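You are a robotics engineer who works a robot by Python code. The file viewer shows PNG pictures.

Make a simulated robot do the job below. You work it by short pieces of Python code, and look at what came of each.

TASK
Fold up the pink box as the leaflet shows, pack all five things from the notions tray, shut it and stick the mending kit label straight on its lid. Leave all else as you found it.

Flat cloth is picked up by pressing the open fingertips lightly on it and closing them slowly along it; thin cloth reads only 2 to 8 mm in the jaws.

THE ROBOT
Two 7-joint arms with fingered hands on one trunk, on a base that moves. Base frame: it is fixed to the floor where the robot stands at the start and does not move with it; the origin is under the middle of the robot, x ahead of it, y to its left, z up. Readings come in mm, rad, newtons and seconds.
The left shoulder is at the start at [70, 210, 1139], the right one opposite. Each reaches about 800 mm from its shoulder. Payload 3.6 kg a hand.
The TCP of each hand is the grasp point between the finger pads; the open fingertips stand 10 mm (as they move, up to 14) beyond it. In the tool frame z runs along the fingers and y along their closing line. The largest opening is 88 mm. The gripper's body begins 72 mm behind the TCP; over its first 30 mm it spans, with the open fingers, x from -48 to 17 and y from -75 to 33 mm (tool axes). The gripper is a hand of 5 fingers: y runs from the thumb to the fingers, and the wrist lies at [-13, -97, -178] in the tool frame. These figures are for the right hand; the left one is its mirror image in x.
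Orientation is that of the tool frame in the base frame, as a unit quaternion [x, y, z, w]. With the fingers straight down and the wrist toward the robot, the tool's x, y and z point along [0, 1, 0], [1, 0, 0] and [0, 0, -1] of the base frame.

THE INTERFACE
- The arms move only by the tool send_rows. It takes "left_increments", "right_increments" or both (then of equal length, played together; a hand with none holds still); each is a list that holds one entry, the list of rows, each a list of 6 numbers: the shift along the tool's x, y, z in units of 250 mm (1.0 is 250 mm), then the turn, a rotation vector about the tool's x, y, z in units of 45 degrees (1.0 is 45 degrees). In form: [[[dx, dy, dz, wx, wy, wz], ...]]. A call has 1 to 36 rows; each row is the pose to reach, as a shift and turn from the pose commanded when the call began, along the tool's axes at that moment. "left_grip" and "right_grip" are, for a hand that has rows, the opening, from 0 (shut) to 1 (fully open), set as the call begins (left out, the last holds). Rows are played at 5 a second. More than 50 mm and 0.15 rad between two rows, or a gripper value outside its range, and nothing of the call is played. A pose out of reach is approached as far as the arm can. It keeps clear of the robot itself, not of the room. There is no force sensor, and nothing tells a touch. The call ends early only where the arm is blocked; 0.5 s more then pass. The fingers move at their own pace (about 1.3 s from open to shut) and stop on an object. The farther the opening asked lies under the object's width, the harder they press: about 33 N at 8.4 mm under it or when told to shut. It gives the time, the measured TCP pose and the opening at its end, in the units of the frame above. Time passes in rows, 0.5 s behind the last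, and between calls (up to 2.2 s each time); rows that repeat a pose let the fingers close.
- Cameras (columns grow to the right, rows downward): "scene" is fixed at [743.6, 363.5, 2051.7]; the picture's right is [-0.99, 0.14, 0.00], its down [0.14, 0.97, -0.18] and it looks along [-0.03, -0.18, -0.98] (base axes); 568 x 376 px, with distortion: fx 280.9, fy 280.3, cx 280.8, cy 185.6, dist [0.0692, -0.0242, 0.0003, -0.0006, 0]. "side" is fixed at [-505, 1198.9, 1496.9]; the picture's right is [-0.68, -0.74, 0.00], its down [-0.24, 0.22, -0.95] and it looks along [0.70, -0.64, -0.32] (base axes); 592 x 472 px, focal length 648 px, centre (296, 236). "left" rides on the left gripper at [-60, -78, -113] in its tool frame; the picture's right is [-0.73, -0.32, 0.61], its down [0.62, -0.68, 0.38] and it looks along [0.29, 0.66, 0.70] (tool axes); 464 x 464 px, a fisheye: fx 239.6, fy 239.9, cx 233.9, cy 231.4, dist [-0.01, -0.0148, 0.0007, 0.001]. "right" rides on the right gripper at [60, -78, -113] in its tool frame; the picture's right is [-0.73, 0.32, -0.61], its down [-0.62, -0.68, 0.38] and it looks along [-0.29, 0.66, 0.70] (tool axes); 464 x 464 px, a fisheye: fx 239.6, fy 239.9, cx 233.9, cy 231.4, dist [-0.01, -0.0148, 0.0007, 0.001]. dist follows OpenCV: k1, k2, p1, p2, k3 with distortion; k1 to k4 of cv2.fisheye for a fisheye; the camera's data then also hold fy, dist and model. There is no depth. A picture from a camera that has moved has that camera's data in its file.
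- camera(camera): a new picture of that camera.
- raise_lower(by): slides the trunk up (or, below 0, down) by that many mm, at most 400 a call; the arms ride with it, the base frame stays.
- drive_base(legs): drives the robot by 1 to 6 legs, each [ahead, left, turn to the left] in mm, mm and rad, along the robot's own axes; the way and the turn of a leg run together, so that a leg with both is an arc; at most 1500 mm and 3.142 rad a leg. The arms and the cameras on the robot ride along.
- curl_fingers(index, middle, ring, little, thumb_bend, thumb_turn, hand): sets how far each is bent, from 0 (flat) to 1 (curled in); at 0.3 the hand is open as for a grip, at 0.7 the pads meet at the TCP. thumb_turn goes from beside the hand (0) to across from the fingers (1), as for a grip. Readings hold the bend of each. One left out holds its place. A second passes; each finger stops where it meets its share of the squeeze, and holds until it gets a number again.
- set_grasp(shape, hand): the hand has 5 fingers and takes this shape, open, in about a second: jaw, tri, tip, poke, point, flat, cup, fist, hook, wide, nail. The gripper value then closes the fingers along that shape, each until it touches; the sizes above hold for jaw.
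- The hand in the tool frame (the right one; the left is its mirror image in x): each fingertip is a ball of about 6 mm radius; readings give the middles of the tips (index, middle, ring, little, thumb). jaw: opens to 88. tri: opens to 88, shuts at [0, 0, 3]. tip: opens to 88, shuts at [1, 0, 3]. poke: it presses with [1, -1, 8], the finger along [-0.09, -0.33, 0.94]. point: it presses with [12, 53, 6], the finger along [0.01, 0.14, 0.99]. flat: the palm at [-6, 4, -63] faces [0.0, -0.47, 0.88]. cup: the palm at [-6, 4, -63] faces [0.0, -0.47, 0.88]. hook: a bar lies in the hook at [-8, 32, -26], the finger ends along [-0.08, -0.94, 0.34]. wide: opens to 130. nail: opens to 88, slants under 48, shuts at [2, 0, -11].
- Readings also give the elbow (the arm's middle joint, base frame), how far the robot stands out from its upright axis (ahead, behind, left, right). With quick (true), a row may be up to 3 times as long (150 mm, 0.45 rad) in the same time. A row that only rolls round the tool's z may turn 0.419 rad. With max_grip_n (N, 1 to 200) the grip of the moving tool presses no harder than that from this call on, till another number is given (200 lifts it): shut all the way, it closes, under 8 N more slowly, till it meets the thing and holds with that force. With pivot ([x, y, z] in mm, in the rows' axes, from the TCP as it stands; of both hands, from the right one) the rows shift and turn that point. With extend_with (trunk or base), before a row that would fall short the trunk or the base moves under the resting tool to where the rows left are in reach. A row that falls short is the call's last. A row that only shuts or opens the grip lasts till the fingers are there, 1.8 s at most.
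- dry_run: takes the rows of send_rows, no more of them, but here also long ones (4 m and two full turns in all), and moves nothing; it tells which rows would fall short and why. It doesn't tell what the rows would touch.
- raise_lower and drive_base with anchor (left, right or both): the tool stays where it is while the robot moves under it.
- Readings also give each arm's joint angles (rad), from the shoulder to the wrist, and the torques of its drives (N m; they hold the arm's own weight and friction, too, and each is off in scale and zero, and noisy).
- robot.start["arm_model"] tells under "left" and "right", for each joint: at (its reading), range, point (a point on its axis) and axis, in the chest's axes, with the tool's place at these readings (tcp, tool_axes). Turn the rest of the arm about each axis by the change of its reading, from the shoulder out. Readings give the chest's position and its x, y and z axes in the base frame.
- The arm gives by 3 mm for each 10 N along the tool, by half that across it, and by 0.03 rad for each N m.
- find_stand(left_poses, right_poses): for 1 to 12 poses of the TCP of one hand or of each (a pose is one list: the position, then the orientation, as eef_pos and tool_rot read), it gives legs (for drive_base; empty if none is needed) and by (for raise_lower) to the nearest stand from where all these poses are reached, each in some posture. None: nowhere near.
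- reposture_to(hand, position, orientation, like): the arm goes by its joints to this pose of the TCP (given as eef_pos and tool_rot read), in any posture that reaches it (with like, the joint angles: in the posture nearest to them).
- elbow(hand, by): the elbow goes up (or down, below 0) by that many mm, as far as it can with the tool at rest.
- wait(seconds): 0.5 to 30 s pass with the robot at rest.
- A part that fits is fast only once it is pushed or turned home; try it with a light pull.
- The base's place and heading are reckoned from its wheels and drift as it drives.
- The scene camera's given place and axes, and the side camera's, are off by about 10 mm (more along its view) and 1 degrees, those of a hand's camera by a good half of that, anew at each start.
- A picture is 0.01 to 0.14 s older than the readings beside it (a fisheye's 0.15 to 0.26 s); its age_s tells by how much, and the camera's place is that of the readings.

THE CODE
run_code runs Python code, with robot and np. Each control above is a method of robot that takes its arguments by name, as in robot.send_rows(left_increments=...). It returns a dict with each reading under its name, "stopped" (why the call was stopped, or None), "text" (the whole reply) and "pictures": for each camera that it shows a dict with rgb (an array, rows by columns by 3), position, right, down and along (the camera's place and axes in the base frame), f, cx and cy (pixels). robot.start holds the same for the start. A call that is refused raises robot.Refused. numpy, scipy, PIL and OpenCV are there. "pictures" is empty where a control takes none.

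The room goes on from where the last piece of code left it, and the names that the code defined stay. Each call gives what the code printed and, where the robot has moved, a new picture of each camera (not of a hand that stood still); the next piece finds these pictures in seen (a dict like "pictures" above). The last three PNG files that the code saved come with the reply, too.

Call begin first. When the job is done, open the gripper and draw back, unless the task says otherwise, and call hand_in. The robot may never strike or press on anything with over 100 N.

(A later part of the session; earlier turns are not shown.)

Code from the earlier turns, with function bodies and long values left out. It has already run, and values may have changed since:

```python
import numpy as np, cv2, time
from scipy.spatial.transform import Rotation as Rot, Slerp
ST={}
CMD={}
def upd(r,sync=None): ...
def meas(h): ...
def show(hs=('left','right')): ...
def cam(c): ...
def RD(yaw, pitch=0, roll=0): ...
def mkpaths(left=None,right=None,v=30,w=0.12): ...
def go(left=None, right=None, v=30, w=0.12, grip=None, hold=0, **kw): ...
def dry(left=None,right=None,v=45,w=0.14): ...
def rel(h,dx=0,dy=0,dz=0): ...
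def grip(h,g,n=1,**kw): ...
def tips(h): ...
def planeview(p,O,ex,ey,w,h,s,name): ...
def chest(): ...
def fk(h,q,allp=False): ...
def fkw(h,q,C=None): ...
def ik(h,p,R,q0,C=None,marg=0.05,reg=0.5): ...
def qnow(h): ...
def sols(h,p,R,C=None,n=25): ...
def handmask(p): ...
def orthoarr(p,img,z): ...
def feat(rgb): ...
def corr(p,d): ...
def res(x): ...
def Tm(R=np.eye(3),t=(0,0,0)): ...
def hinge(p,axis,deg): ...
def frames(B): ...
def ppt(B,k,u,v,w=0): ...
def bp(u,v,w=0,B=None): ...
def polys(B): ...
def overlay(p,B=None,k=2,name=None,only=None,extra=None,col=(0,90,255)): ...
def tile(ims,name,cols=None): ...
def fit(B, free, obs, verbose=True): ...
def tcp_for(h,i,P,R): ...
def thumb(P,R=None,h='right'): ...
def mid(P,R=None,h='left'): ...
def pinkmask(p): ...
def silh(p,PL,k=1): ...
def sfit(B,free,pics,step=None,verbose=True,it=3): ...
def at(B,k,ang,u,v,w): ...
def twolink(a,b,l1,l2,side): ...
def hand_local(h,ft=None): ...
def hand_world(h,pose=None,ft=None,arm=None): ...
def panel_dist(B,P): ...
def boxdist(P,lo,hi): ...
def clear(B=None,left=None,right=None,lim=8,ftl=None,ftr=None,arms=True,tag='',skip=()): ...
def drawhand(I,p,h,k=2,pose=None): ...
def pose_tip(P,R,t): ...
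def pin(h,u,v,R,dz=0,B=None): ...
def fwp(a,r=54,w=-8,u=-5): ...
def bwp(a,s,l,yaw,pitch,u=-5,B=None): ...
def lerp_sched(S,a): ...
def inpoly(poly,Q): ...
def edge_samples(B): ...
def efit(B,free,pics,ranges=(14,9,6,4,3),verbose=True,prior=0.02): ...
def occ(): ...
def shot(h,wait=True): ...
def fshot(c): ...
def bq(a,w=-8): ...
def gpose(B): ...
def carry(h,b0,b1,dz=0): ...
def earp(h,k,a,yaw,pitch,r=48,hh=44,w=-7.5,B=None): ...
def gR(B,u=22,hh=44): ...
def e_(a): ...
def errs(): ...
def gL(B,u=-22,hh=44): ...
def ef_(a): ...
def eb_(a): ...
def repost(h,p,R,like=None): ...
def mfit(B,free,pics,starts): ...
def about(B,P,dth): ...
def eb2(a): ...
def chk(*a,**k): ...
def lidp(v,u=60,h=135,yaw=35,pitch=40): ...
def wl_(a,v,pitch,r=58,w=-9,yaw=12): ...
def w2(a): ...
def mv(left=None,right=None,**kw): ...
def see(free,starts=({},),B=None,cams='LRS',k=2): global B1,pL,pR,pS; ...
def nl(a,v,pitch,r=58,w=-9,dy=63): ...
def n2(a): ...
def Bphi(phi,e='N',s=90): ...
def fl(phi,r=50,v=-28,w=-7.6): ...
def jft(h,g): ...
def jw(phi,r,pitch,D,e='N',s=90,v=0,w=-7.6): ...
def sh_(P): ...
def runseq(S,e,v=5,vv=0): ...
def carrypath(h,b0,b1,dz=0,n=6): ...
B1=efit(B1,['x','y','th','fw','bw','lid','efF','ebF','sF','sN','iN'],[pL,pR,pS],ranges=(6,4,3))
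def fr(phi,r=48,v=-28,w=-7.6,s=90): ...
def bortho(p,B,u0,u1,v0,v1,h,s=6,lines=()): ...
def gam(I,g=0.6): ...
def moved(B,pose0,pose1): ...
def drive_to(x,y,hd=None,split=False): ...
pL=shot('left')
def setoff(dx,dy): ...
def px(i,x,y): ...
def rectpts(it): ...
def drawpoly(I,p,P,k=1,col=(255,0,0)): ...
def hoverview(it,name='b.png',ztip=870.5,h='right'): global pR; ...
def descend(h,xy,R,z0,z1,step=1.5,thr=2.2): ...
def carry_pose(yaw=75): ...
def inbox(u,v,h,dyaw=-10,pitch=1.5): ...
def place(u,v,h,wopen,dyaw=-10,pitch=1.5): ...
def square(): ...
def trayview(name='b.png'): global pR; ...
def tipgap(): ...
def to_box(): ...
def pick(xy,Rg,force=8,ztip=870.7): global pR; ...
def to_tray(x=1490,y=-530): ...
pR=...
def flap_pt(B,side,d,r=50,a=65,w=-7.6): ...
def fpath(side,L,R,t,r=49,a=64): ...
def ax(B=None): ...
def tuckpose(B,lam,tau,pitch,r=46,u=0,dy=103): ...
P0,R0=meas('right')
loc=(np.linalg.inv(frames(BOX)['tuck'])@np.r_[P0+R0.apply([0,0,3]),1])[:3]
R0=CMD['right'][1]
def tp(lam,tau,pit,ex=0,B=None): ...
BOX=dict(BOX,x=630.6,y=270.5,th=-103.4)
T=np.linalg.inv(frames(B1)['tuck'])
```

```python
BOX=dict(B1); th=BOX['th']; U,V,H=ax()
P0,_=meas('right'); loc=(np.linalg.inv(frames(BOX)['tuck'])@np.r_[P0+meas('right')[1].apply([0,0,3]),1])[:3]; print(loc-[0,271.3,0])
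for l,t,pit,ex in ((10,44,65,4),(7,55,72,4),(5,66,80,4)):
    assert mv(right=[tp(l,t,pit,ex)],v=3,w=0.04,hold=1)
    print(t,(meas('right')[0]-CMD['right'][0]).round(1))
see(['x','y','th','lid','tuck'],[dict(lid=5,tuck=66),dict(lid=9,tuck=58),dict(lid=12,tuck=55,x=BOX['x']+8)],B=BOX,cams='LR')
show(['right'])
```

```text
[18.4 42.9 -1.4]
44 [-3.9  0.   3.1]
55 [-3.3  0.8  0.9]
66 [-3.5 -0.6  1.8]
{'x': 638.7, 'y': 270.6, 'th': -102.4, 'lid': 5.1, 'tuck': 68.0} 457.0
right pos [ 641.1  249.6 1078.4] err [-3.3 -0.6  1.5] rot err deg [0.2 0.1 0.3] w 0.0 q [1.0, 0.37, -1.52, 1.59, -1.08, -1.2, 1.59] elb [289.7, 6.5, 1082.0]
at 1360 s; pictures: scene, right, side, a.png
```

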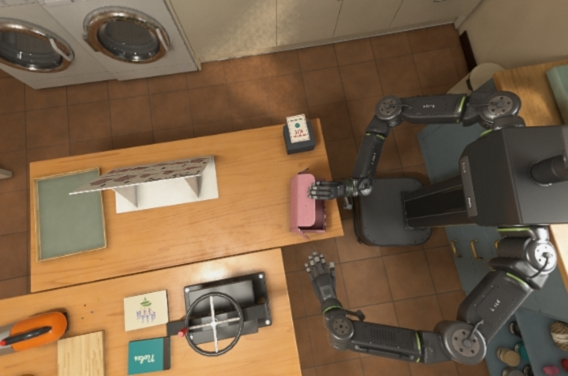

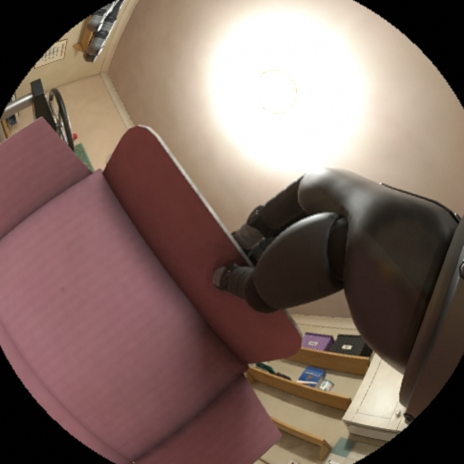

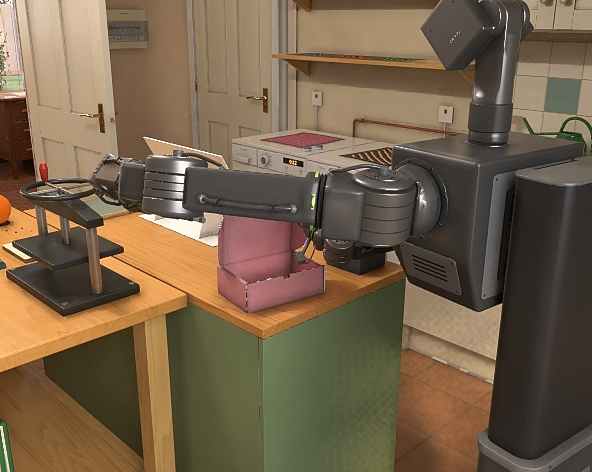

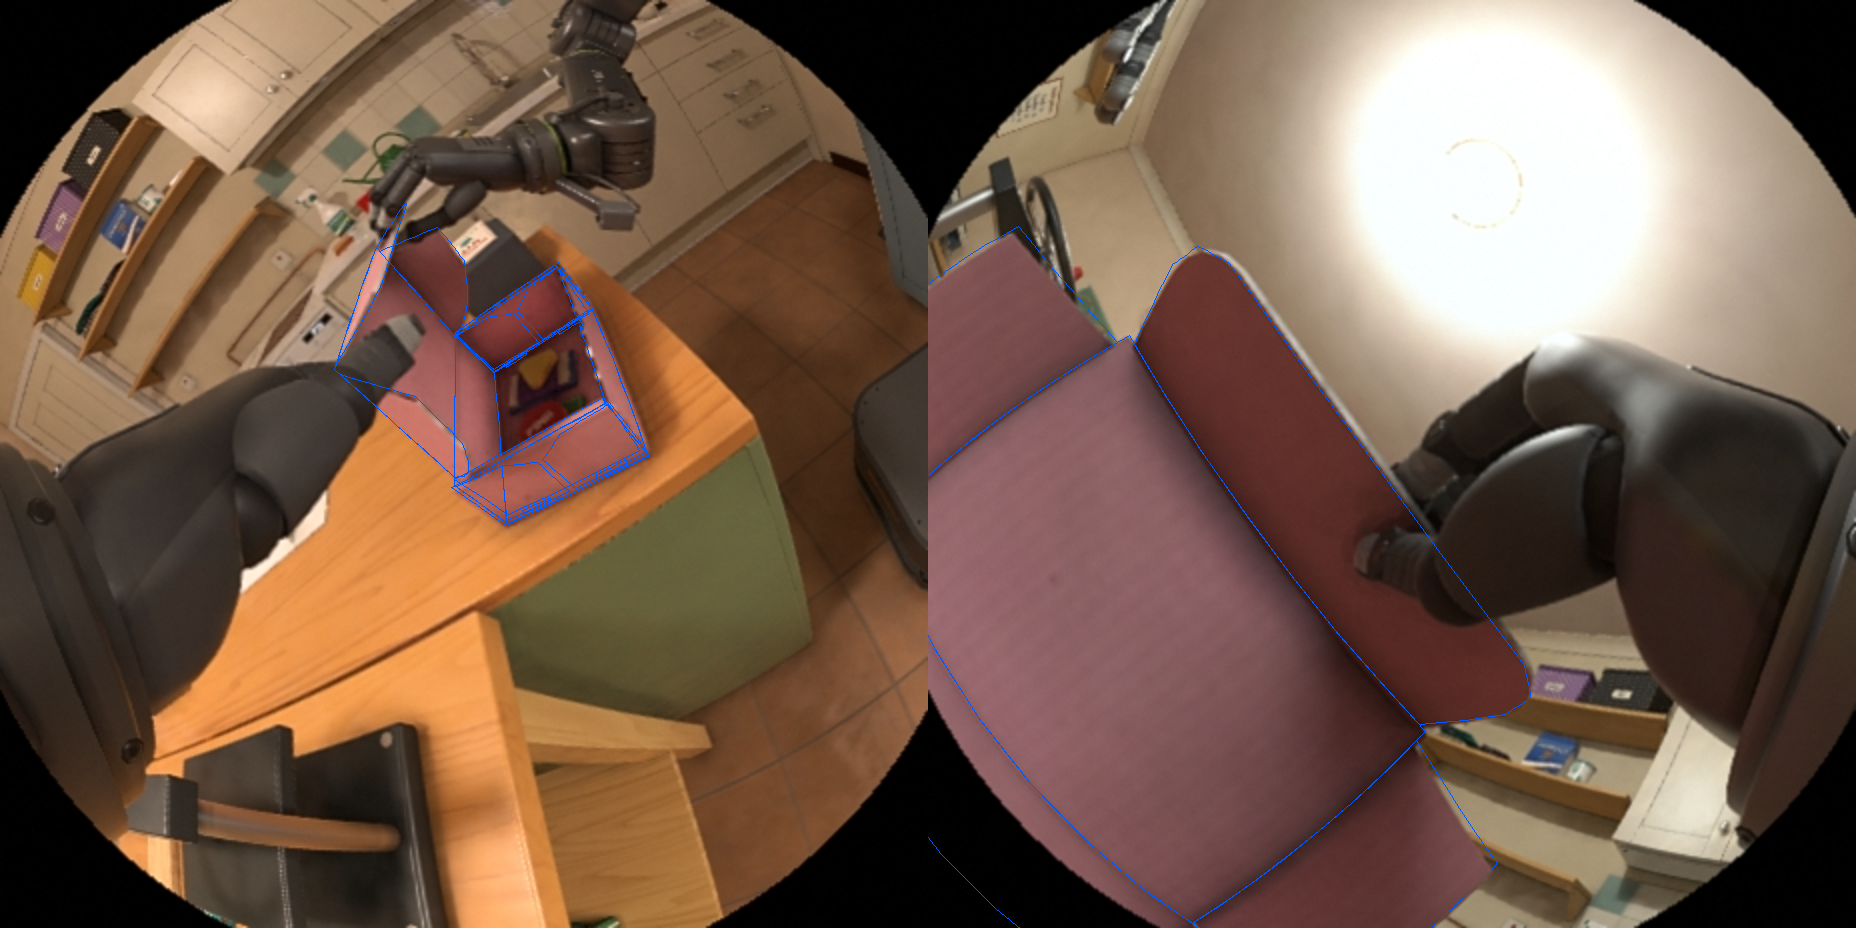

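```python
BOX=dict(BOX,x=B1['x'],y=B1['y'],th=B1['th'])
clear(dict(BOX,lid=3,tuck=90),right=tp(3,90,94,4),lim=25,skip=('tuck',))
for l,t,pit,ex in ((4,78,87,4),(3,90,94,4)):
    assert mv(right=[tp(l,t,pit,ex)],v=3,w=0.04,hold=1)
    print(t,(meas('right')[0]-CMD['right'][0]).round(1))
see(['x','y','th','lid','tuck'],[dict(lid=3,tuck=90),dict(lid=7,tuck=85),dict(lid=8,tuck=85,x=BOX['x']+8)],B=BOX,cams='LR')
show(['right'])
```

```text
hands 170 (mdT/ix1) R-fw:cam=16
78 [-2.2 -0.   1.7]
90 [-2.8  0.1  1.3]
{'x': 640.6, 'y': 271.2, 'th': -103.1, 'lid': 3.0, 'tuck': 92.2} 417.0
right pos [ 644.9  249.9 1061.8] err [-2.6  0.1  1.4] rot err deg [ 0.  -0.1  0.3] w 0.0 q [0.86, 0.28, -1.42, 1.31, -1.54, -1.2, 1.83] elb [276.5, 39.6, 1043.2]
at 1363 s; pictures: scene, right, side, a.png
```

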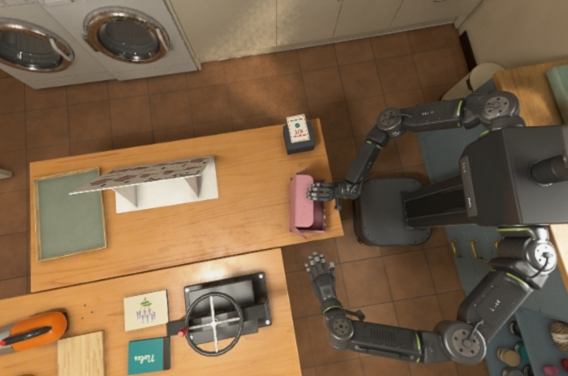

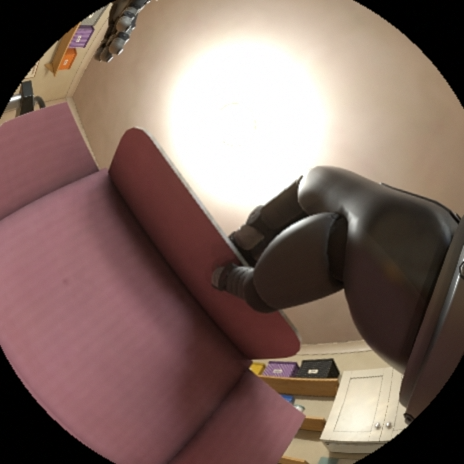

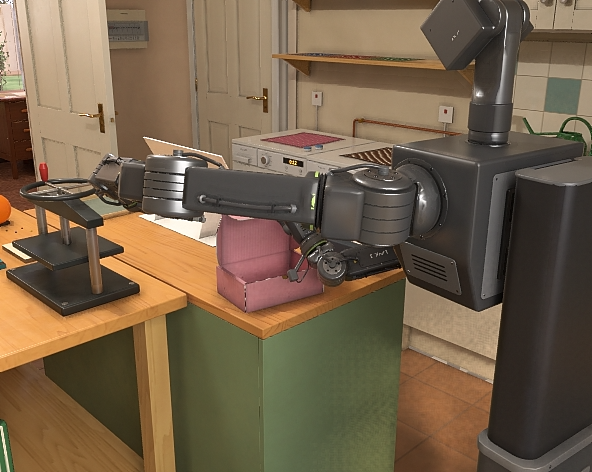

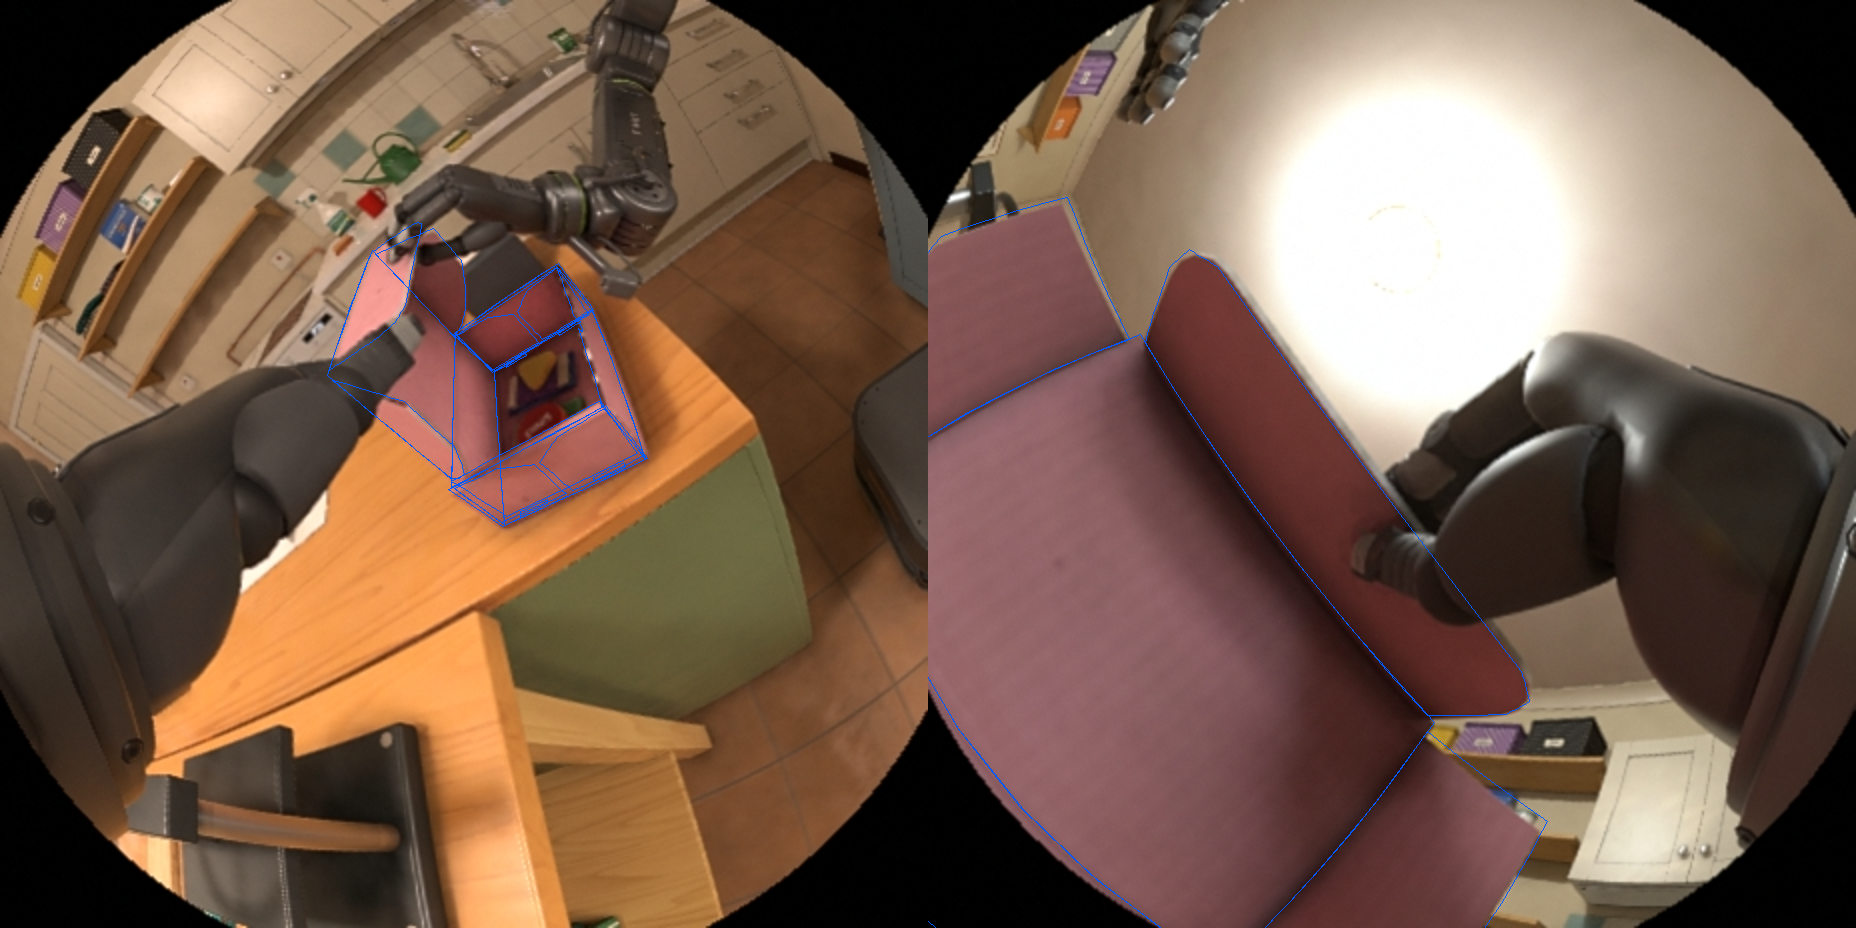

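```python
BOX=dict(BOX,x=B1['x'],y=B1['y'],th=B1['th']); th=BOX['th']; U,V,H=ax()
assert mv(right=[tp(3,78,84,3),tp(3,63,72,2)],v=4,w=0.05,hold=1)
grip('right',0.4,n=6)
p,R=CMD['right']
assert mv(right=[(p+R.apply([0,0,-50]),R)],v=12)
assert mv(right=[(bp(120,-80,250),RD(th+125,15)),(bp(230,-60,210),RD(th+150,5))],v=30)
see(['x','y','th','lid','tuck','dN','dF'],[dict(lid=3,tuck=60)],B=BOX,cams='LR')
show()
```

```text
{'x': 639.1, 'y': 268.9, 'th': -102.3, 'lid': 1.9, 'tuck': 61.0, 'dN': 51.3, 'dF': 51.6} 664.0
left pos [ 658.7  531.6 1053.6] err [-1.6  0.1  0.6] rot err deg [0.  0.  0.2] w 0.0 q [1.68, 0.83, -1.9, 1.0, 2.6, -1.2, -1.46] elb [377.2, 714.6, 1252.9]
right pos [ 530.2   62.1 1072.2] err [ 0.2  1.3 -0.8] rot err deg [ 0.3 -0.1  0.2] w 35.6 q [1.16, 0.98, -1.0, 1.72, 1.63, -1.12, -0.37] elb [195.1, -139.0, 1174.3]
at 1373 s; pictures: scene, right, side, a.png
```

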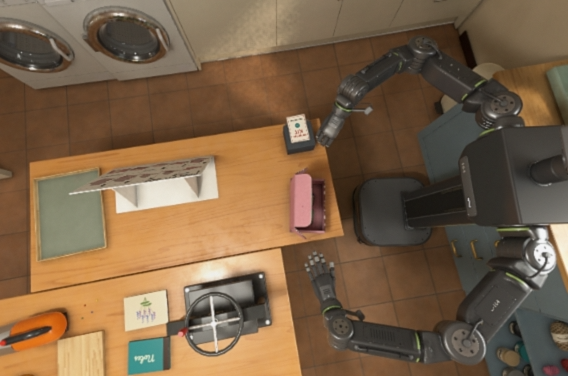

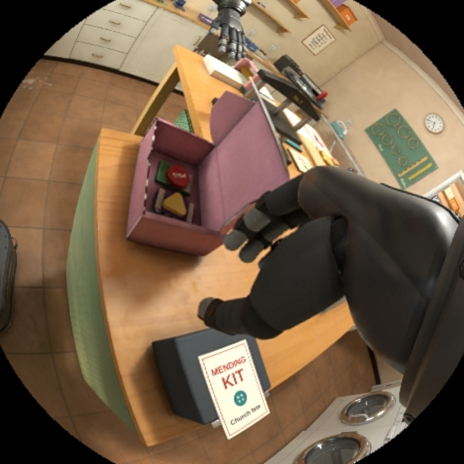

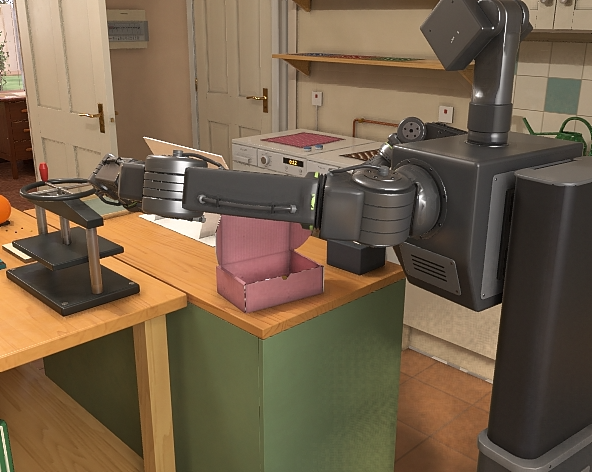

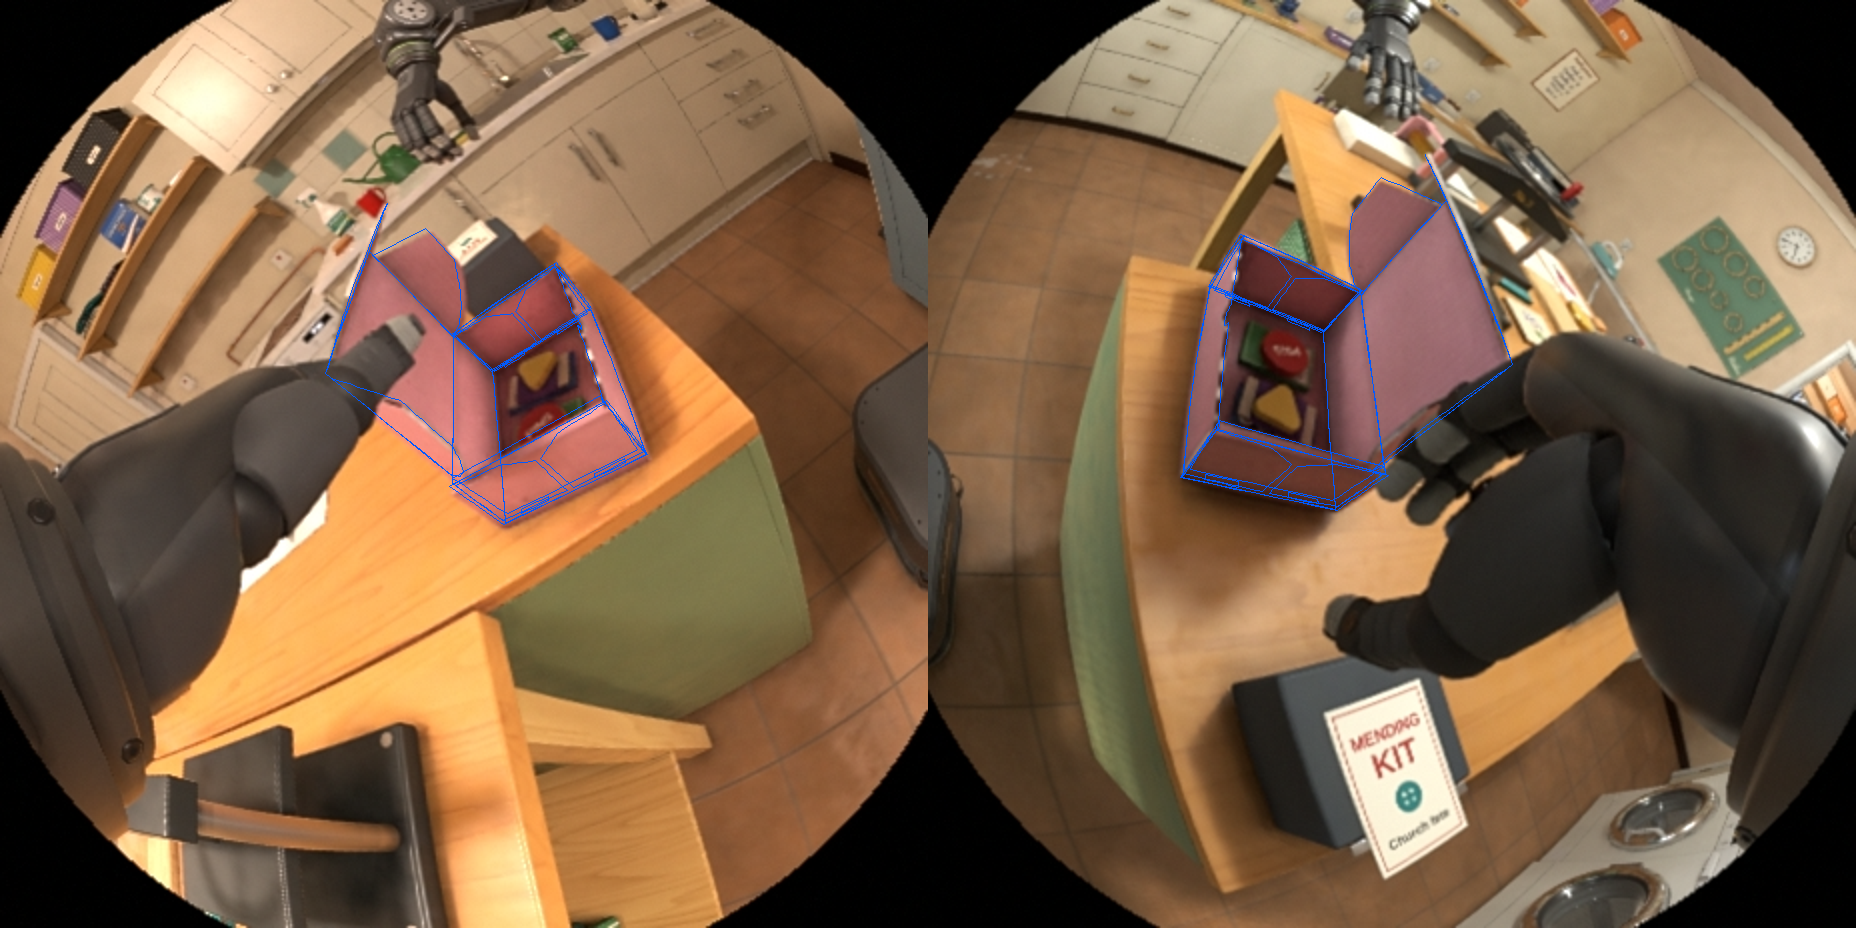

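```python
BOX=dict(B1,dN=54,dF=58); th=BOX['th']; U,V,H=ax()
assert mv(left=[(bp(-290,-150,215),RD(th+25,10))],right=[(bp(290,-150,215),RD(th+155,10))],v=30)
go(right=[CMD['right']],max_grip_n=200)
upd(robot.set_grasp(shape='flat',hand='right'))
tgt=bp(0,-520,0); print(tgt)
drive_to(tgt[0],tgt[1],np.radians(th+90))
show()
print(sh_(np.array([*ST['robot x, y, heading'][:2],0])))
see(['x','y','th'],[{},dict(x=BOX['x']+10),dict(x=BOX['x']-10),dict(y=BOX['y']+10),dict(y=BOX['y']-10)],B=BOX,cams='LR')
```

```text
[131.  379.7 863. ]
t 1378.8 base [130.1, 381.1, -0.213] chest [132.5, 380.3, 1238.6] out [562.0, 267.0, 564.0, 576.0] trunk [-773.0, 167.0]
left pos [ 676.2  585.5 1079.1] err [0. 0. 0.] rot err deg [0. 0. 0.] w 0.0 q [1.84, 1.34, -1.9, 1.67, 2.34, -1.02, -1.1] elb [401.4, 834.9, 1255.2]
right pos [ 521.7   26.3 1077.4] err [0. 0. 0.] rot err deg [0. 0. 0.] w 0.3 q [0.97, 1.38, -0.91, 1.97, 1.96, -0.99, -0.64] elb [164.5, -145.6, 1207.3]
[[  -1.2 -521.2 -863. ]]
{'x': 642.1, 'y': 271.5, 'th': -102.6} 757.0
at 1379 s; pictures: scene, right, left, side, a.png
```

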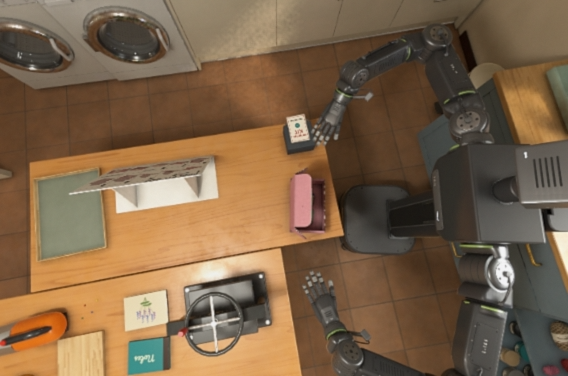

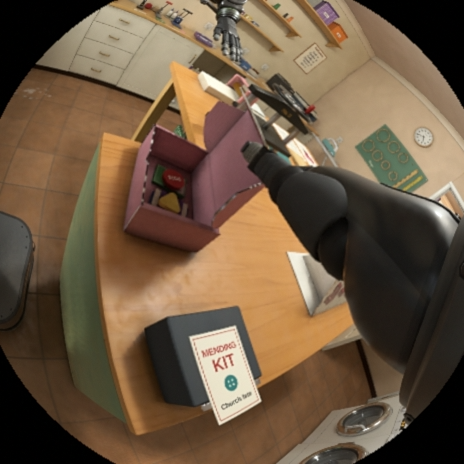

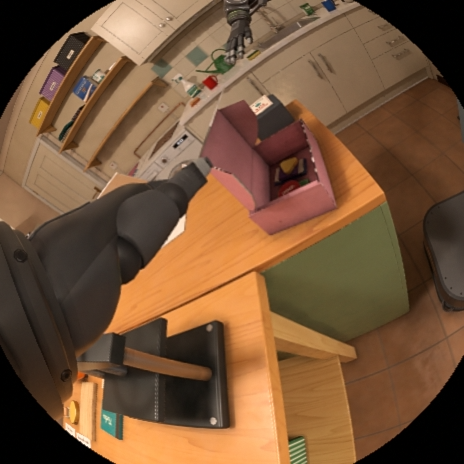

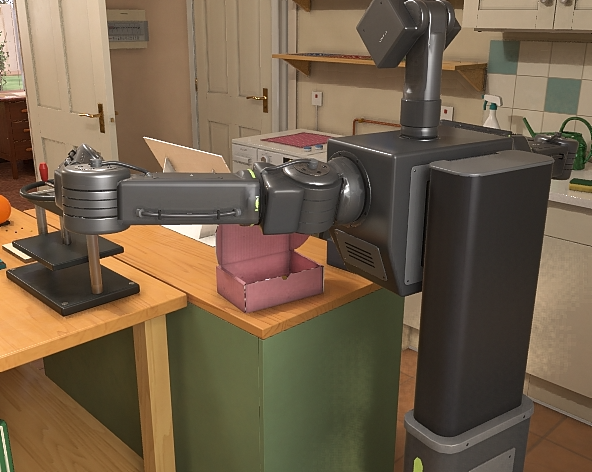

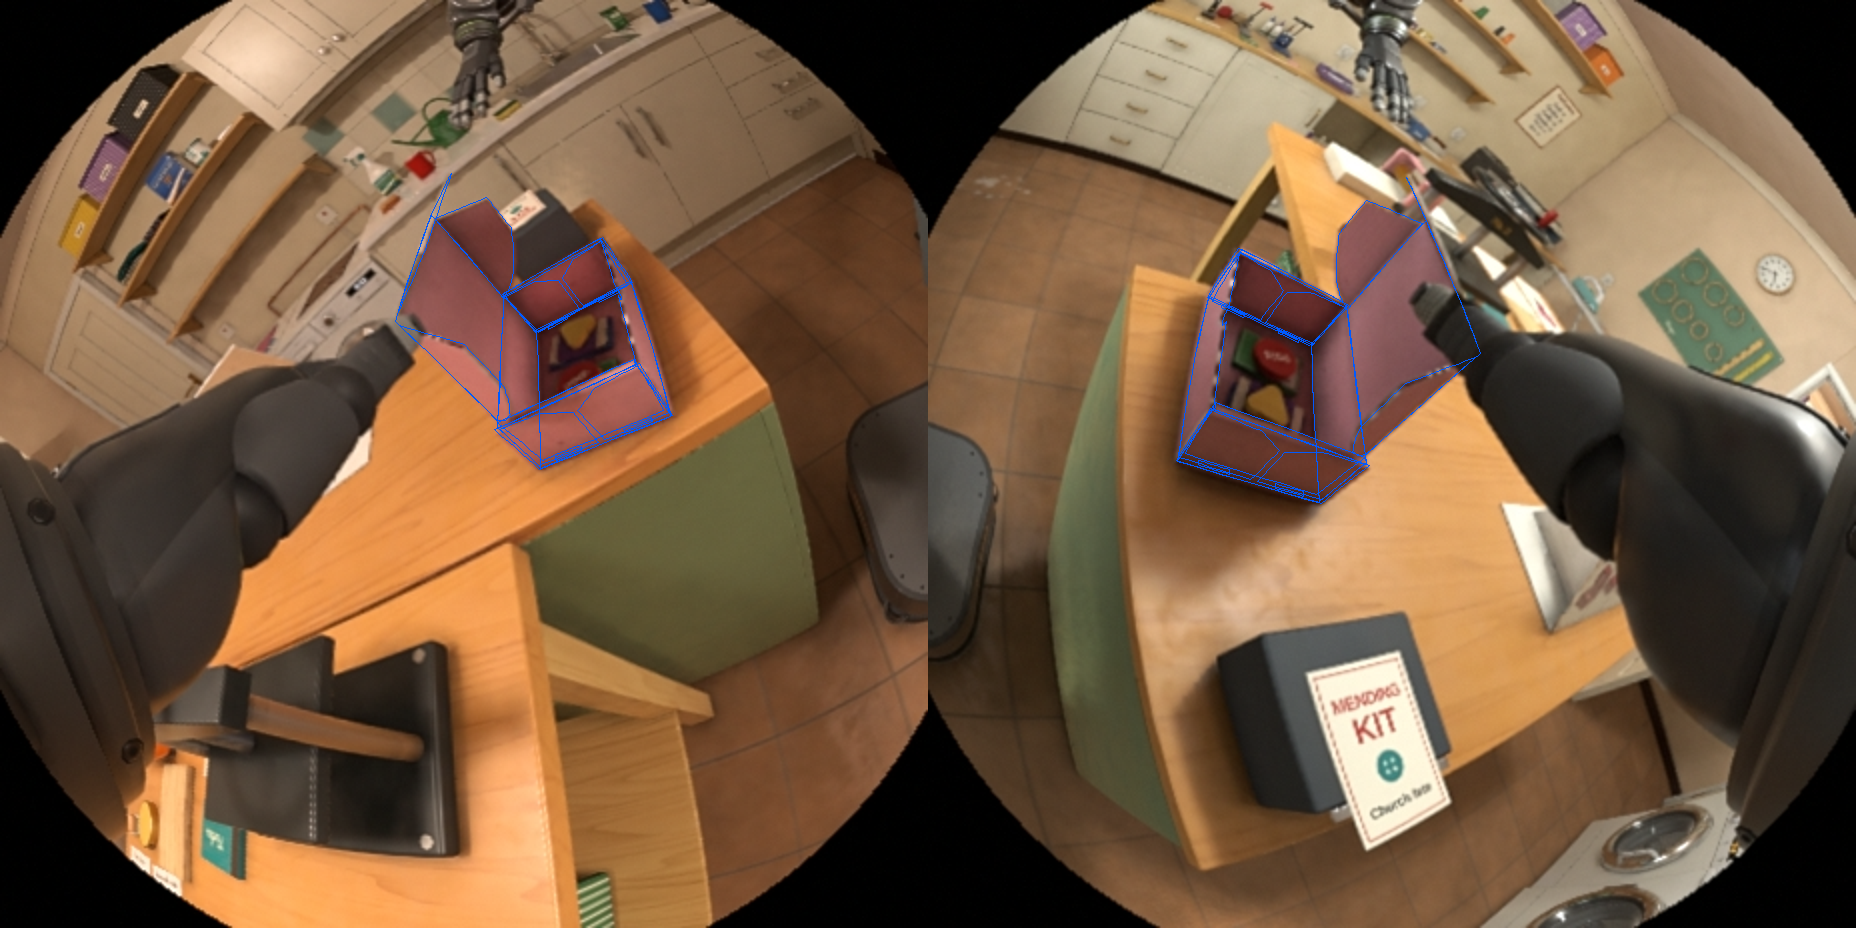

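```python
BOX=dict(B1); th=BOX['th']; U,V,H=ax()
tm=np.array(ST['right_fingertips'][1]); tmL=np.array(ST['left_fingertips'][1]); print(tm,tmL)
def sq(lam,dN,dF,r,a=95,w=-7.6,yaw=72,pit=8,B=None):
    B=B or BOX; b=dict(B,lid=lam)
    return pose_tip(flap_pt(b,'N',dN,r=r,a=a,w=w),RD(B['th']+90-yaw,pit),tmL),pose_tip(flap_pt(b,'F',dF,r=r,a=a,w=w),RD(B['th']+90+yaw,pit),tm)
for yaw,pit in ((72,8),(78,5)):
  for lam,d,r,w in ((2,55,42,-25),(2,55,42,-7.6),(2,80,40,-7.6),(2,100,37,-7.6),(30,100,37,-7.6),(57,100,37,-7.6)):
    l,rr=sq(lam,d,d,r,w=w,yaw=yaw,pit=pit)
    clear(dict(BOX,lid=lam,dN=d,dF=d),left=l,right=rr,lim=10,tag=f'{yaw} {lam} {d} '+str(ik('right',*rr,qnow('right'),reg=2.)[0].round(2).tolist()))
  S=[sq(lam,d,d,r,w=w,yaw=yaw,pit=pit) for lam,d,r,w in ((2,55,42,-25),(2,100,37,-7.6),(30,100,37,-7.6),(57,100,37,-7.6))]
  print(dry(left=[s[0] for s in S],right=[s[1] for s in S])['text'][:0])
```

```text
[ -8.8  88.7 -17.9] [  8.9  89.8 -15.9]
72 2 55 [1.0, 1.0, -1.02, 1.61, 1.85, -1.07, -0.87] hands 271 (mdT/mdT) R-dF:ixT=9
72 2 55 [0.99, 1.01, -1.03, 1.67, 1.82, -1.04, -0.81] hands 243 (mdT/mdT) L-dN:ixT=-4,mdT=0,ix3=1 | R-dF:ixT=-5,ix3=0,mdT=0
72 2 80 [0.99, 1.01, -1.05, 1.73, 1.79, -1.01, -0.75] hands 211 (mdT/mdT) L-dN:mdT=0,ixT=2,ix3=8 | R-dF:mdT=0,ixT=1,ix3=7
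72 2 100 [1.0, 0.98, -1.06, 1.74, 1.76, -1.0, -0.71] hands 184 (mdT/mdT) L-dN:mdT=0,ixT=9 | R-dF:mdT=0,ixT=8,rgT=9
72 30 100 [0.89, 1.07, -1.07, 1.88, 1.71, -0.9, -0.69] hands 184 (mdT/mdT) L-dN:mdT=0,ixT=9 | R-dF:mdT=0,ixT=7,md3=10
72 57 100 [0.79, 1.08, -1.11, 1.89, 1.67, -0.8, -0.73] hands 184 (mdT/mdT) L-dN:mdT=0,ixT=8,md3=10 | R-sF:ixT=10 | R-pF:ixT=8 | R-iF:ixT=9 | R-dF:mdT=0,ixT=6,md3=9
every row is in reach
left fingertips at the last pose, as now bent (base frame): [[612.0, 385.0, 950.0], [631.0, 376.0, 951.0], [648.0, 385.0, 954.0], [665.0, 406.0, 961.0], [584.0, 416.0, 969.0]]
right fingertips at the last pose, as now bent (base frame): [[567.0, 184.0, 950.0], [588.0, 184.0, 952.0], [601.0, 168.0, 954.0], [607.0, 142.0, 961.0], [529.0, 167.0, 967.0]]

78 2 55 [1.07, 0.94, -1.04, 1.51, 1.86, -1.2, -0.97] hands 271 (mdT/mdT) 
78 2 55 [1.06, 0.95, -1.05, 1.57, 1.84, -1.17, -0.91] hands 243 (mdT/mdT) L-dN:ixT=-3,mdT=0,ix3=2 | R-dF:ixT=-5,mdT=0,ix3=1
78 2 80 [1.05, 0.95, -1.06, 1.63, 1.81, -1.14, -0.86] hands 211 (mdT/mdT) L-dN:mdT=0,ixT=4,ix3=10 | R-dF:mdT=0,ixT=3,ix3=9
78 2 100 [1.06, 0.92, -1.07, 1.64, 1.79, -1.13, -0.82] hands 184 (mdT/mdT) L-dN:mdT=0,rgT=9 | R-dF:mdT=0,rgT=7,ixT=10
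78 30 100 [0.95, 1.01, -1.08, 1.79, 1.75, -1.03, -0.79] hands 184 (mdT/mdT) L-dN:mdT=0,rgT=9 | R-dF:mdT=0,rgT=8,ixT=9
78 57 100 [0.85, 1.03, -1.11, 1.82, 1.71, -0.93, -0.83] hands 184 (mdT/mdT) L-dN:mdT=0,md3=9,rgT=10 | R-sF:ixT=10 | R-pF:ixT=9 | R-dF:mdT=0,ixT=8,rgT=9
every row is in reach
left fingertips at the last pose, as now bent (base frame): [[613.0, 387.0, 951.0], [631.0, 376.0, 951.0], [649.0, 383.0, 954.0], [668.0, 401.0, 963.0], [588.0, 419.0, 971.0]]
right fingertips at the last pose, as now bent (base frame): [[567.0, 181.0, 951.0], [588.0, 184.0, 952.0], [603.0, 169.0, 954.0], [611.0, 145.0, 963.0], [531.0, 162.0, 970.0]]
at 1379 s; pictures: scene, side
```

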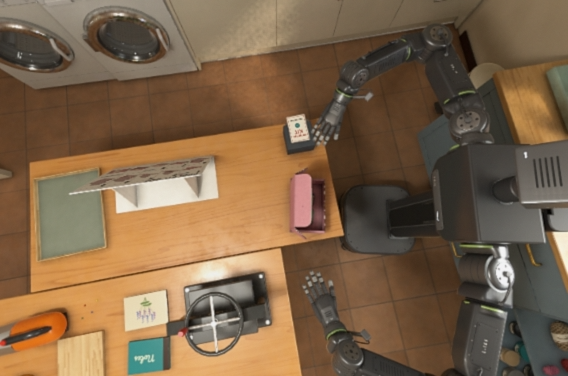

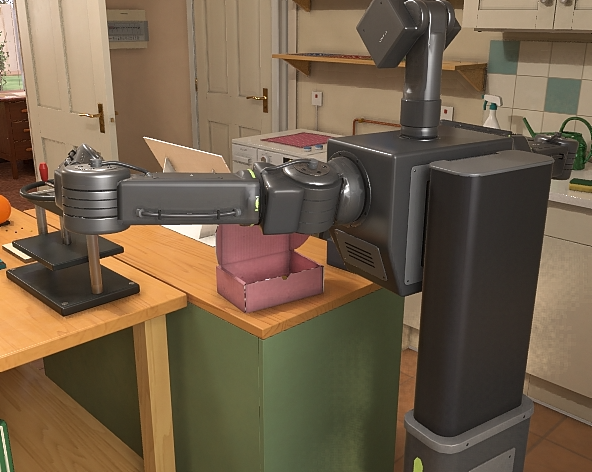

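```python
tiR=np.array(ST['right_fingertips'][0]); tiLf=np.array(ST['left_fingertips'][0]); print(tiR,tiLf)
def sq(lam,dN,dF,r,a=97,w=-7.6,yaw=58,pit=8,B=None):
    B=B or BOX; b=dict(B,lid=lam)
    return pose_tip(flap_pt(b,'N',dN,r=r,a=a,w=w),RD(B['th']+90-yaw,pit),tiLf),pose_tip(flap_pt(b,'F',dF,r=r,a=a,w=w),RD(B['th']+90+yaw,pit),tiR)
for lam,d,r,w in ((2,55,46,-25),(2,55,46,-7.6),(2,80,44,-7.6),(2,99,42,-7.6),(30,99,42,-7.6),(55,99,42,-7.6)):
    l,rr=sq(lam,d,d,r,w=w)
    clear(dict(BOX,lid=lam,dN=d,dF=d),left=l,right=rr,lim=12,tag=f'{lam} {d} ')
l,rr=sq(2,54,58,46,w=-22)
assert mv(left=[(l[0]-U*35,l[1]),l],right=[(rr[0]+U*35,rr[1]),rr],v=20,hold=1)
see(['x','y','th','lid','tuck','dN','dF'],B=BOX,cams='LR')
for P in ([pL],[pR]): mfit(B1,['x','y','th','dN','dF'],P,[{}])
show()
```

```text
[  9.2  78.3 -16.9] [ -9.6  78.  -17.6]
2 55  hands 276 (ixT/ixT) 
2 55  hands 247 (ixT/ixT) L-dN:ixT=0,ix3=3,ix2=7 | R-dF:ixT=0,ix3=3,ix2=7
2 80  hands 212 (ixT/ixT) L-dN:ixT=0,mdT=4,ix3=5 | R-dF:ixT=0,mdT=5,ix3=5
2 99  hands 184 (ixT/ixT) L-dN:mdT=-4,ixT=0,ix3=6 | R-dF:mdT=-2,ixT=0,ix3=6
30 99  hands 184 (ixT/ixT) L-dN:mdT=-3,ixT=0,ix3=5 | R-dF:mdT=-2,ixT=0,ix3=6
55 99  hands 184 (ixT/ixT) L-pN:mdT=11,ixT=11 | L-iN:mdT=12,ixT=12 | L-dN:mdT=-2,ixT=0,ix3=5 | R-pF:ixT=11 | R-iF:ixT=12 | R-dF:mdT=-1,ixT=0,ix3=5
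{'x': 642.4, 'y': 271.5, 'th': -102.5, 'lid': 3.0, 'tuck': 60.0, 'dN': 51.4, 'dF': 59.1} 686.0
{'x': 642.5, 'y': 275.2, 'th': -102.1, 'dN': 52.5, 'dF': 57.7} 353.0
{'x': 640.8, 'y': 267.6, 'th': -102.8, 'dN': 53.5, 'dF': 60.0} 417.0
left pos [ 692.9  475.7 1000.3] err [-0.9  0.2 -0.3] rot err deg [ 0.1 -0.  -0.1] w 0.0 q [1.78, 1.06, -2.08, 1.76, 2.11, -0.53, -0.7] elb [463.4, 785.8, 1258.1]
right pos [ 598.4   66.  1002. ] err [-0.5 -1.3  0.9] rot err deg [-0.1 -0.4  0.2] w 0.3 q [0.97, 1.07, -1.03, 1.79, 1.63, -0.9, -0.48] elb [244.1, -121.3, 1157.1]
at 1382 s; pictures: scene, right, left, side, a.png
```

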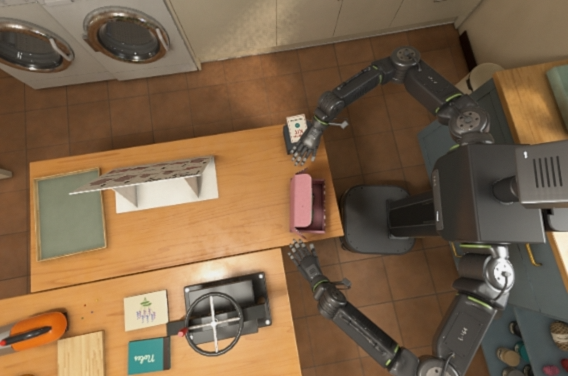

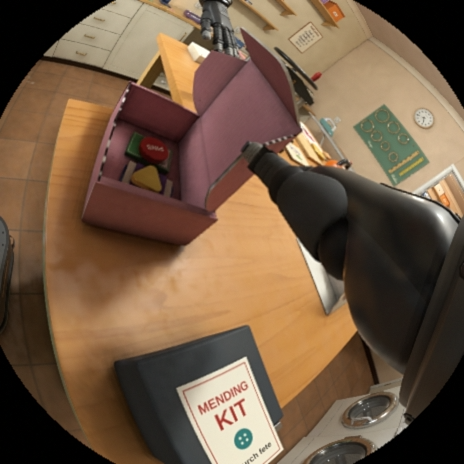

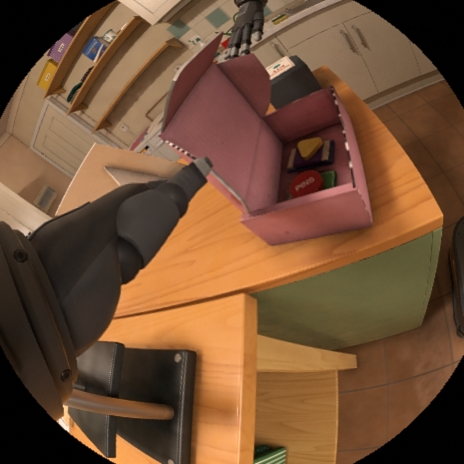

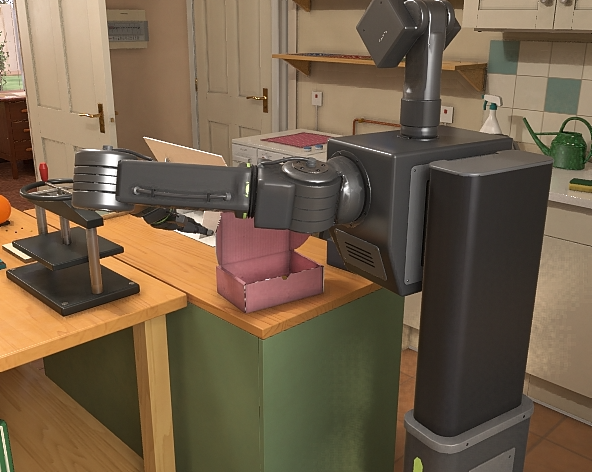

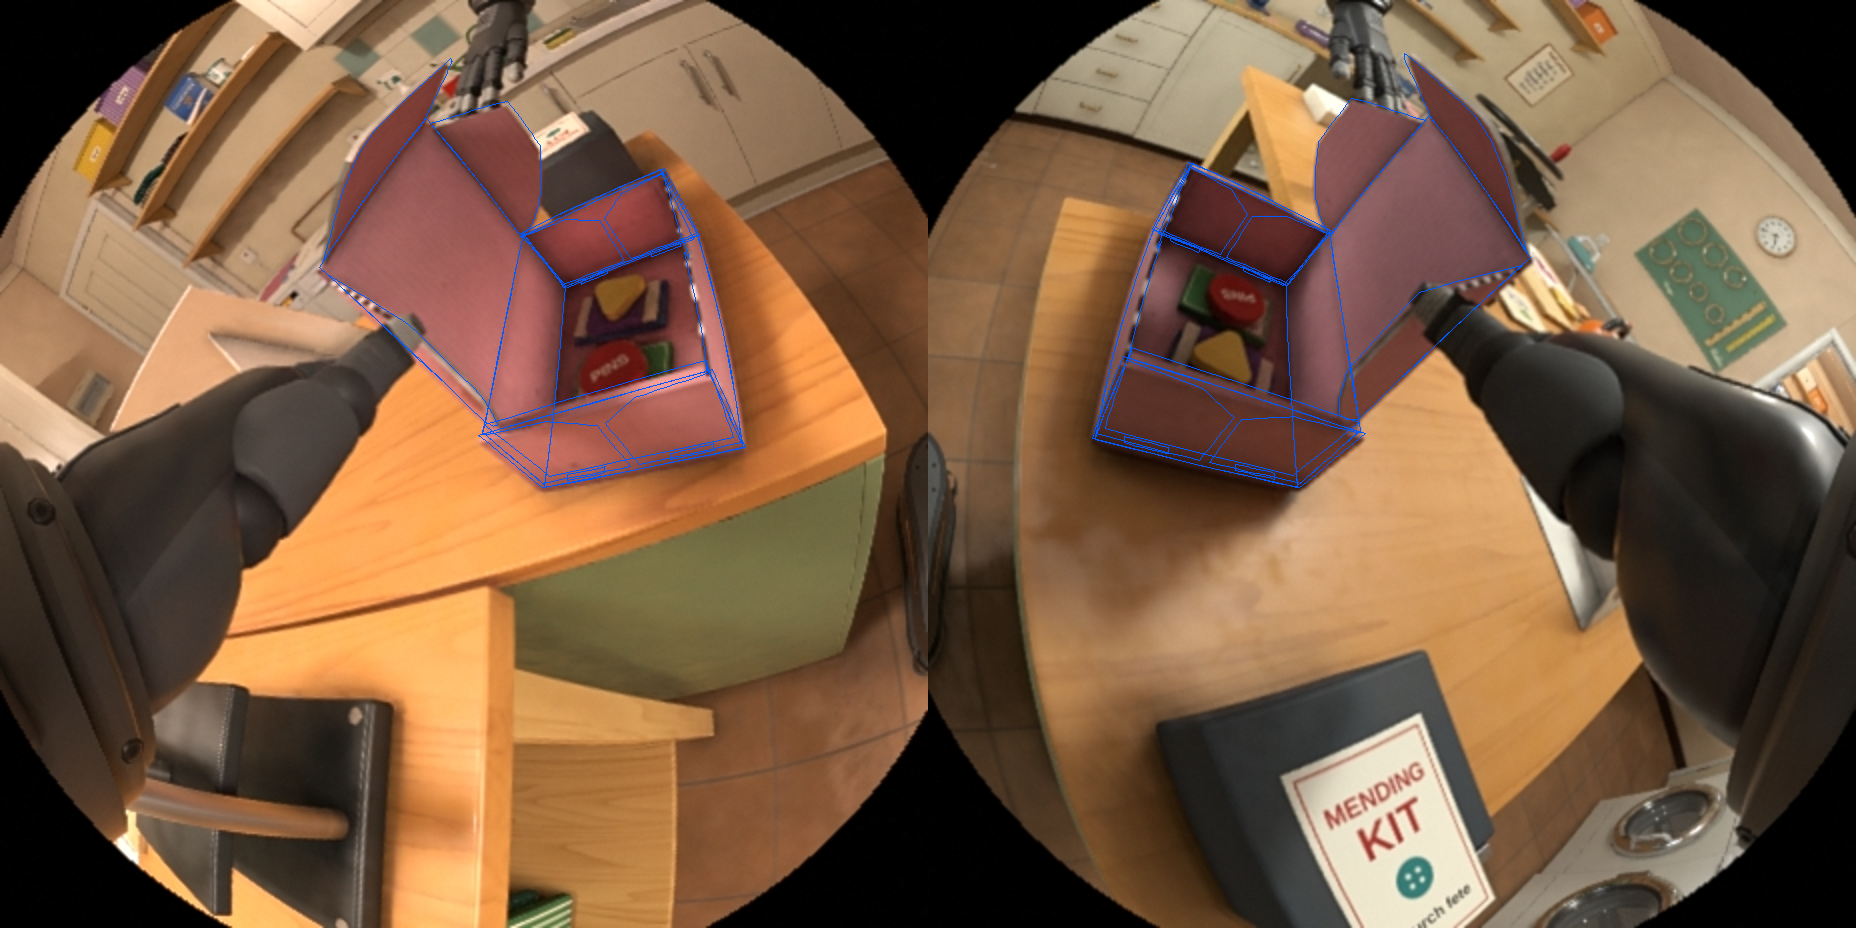

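```python
BOX=dict(B1,dN=53,dF=58); th=BOX['th']; U,V,H=ax()
def sqmv(L,**kw):
    S=[sq(*a,yaw=53) for a in L]
    return mv(left=[s[0] for s in S],right=[s[1] for s in S],**kw)
assert sqmv([(2.5,50,50,46),(2.5,65,65,45),(3,80,80,43.5),(3,92,92,42.5)],v=4,w=0.04,hold=2)
show(); print(ST['left_fingertips'][:2],ST['right_fingertips'][:2])
see(['x','y','th','lid','dN','dF'],[dict(dN=a,dF=b) for a in (84,92) for b in (84,92)],B=BOX,cams='LR')
print(sh_(tips('left'))[:2].round(1),sh_(tips('right'))[:2].round(1))
```

```text
left pos [659.3 442.6 998.7] err [-0.1  2.2 -0.1] rot err deg [-0.   0.2  0. ] w 0.0 q [1.82, 1.05, -2.14, 1.95, 1.68, -0.42, -0.15] elb [462.9, 781.9, 1266.0]
right pos [ 586.2  110.9 1000.7] err [ 0.4 -0.3  1.3] rot err deg [ 0.1 -0.2  0.1] w 80.7 q [0.96, 1.06, -1.07, 1.97, 1.38, -0.86, -0.13] elb [247.8, -120.9, 1150.4]
[[-9.8, 81.9, -22.9], [8.9, 89.8, -15.9]] [[11.1, 83.0, -23.9], [-8.8, 88.7, -17.9]]
{'x': 634.1, 'y': 267.7, 'th': -101.8, 'lid': 0.4, 'dN': 89.2, 'dF': 106.3} 660.0
[[-102.    17.1  168.6]
 [-107.    38.7  163.9]] [[ 99.8  18.  171.4]
 [106.1  37.9 168.4]]
at 1386 s; pictures: scene, right, left, side, a.png
```

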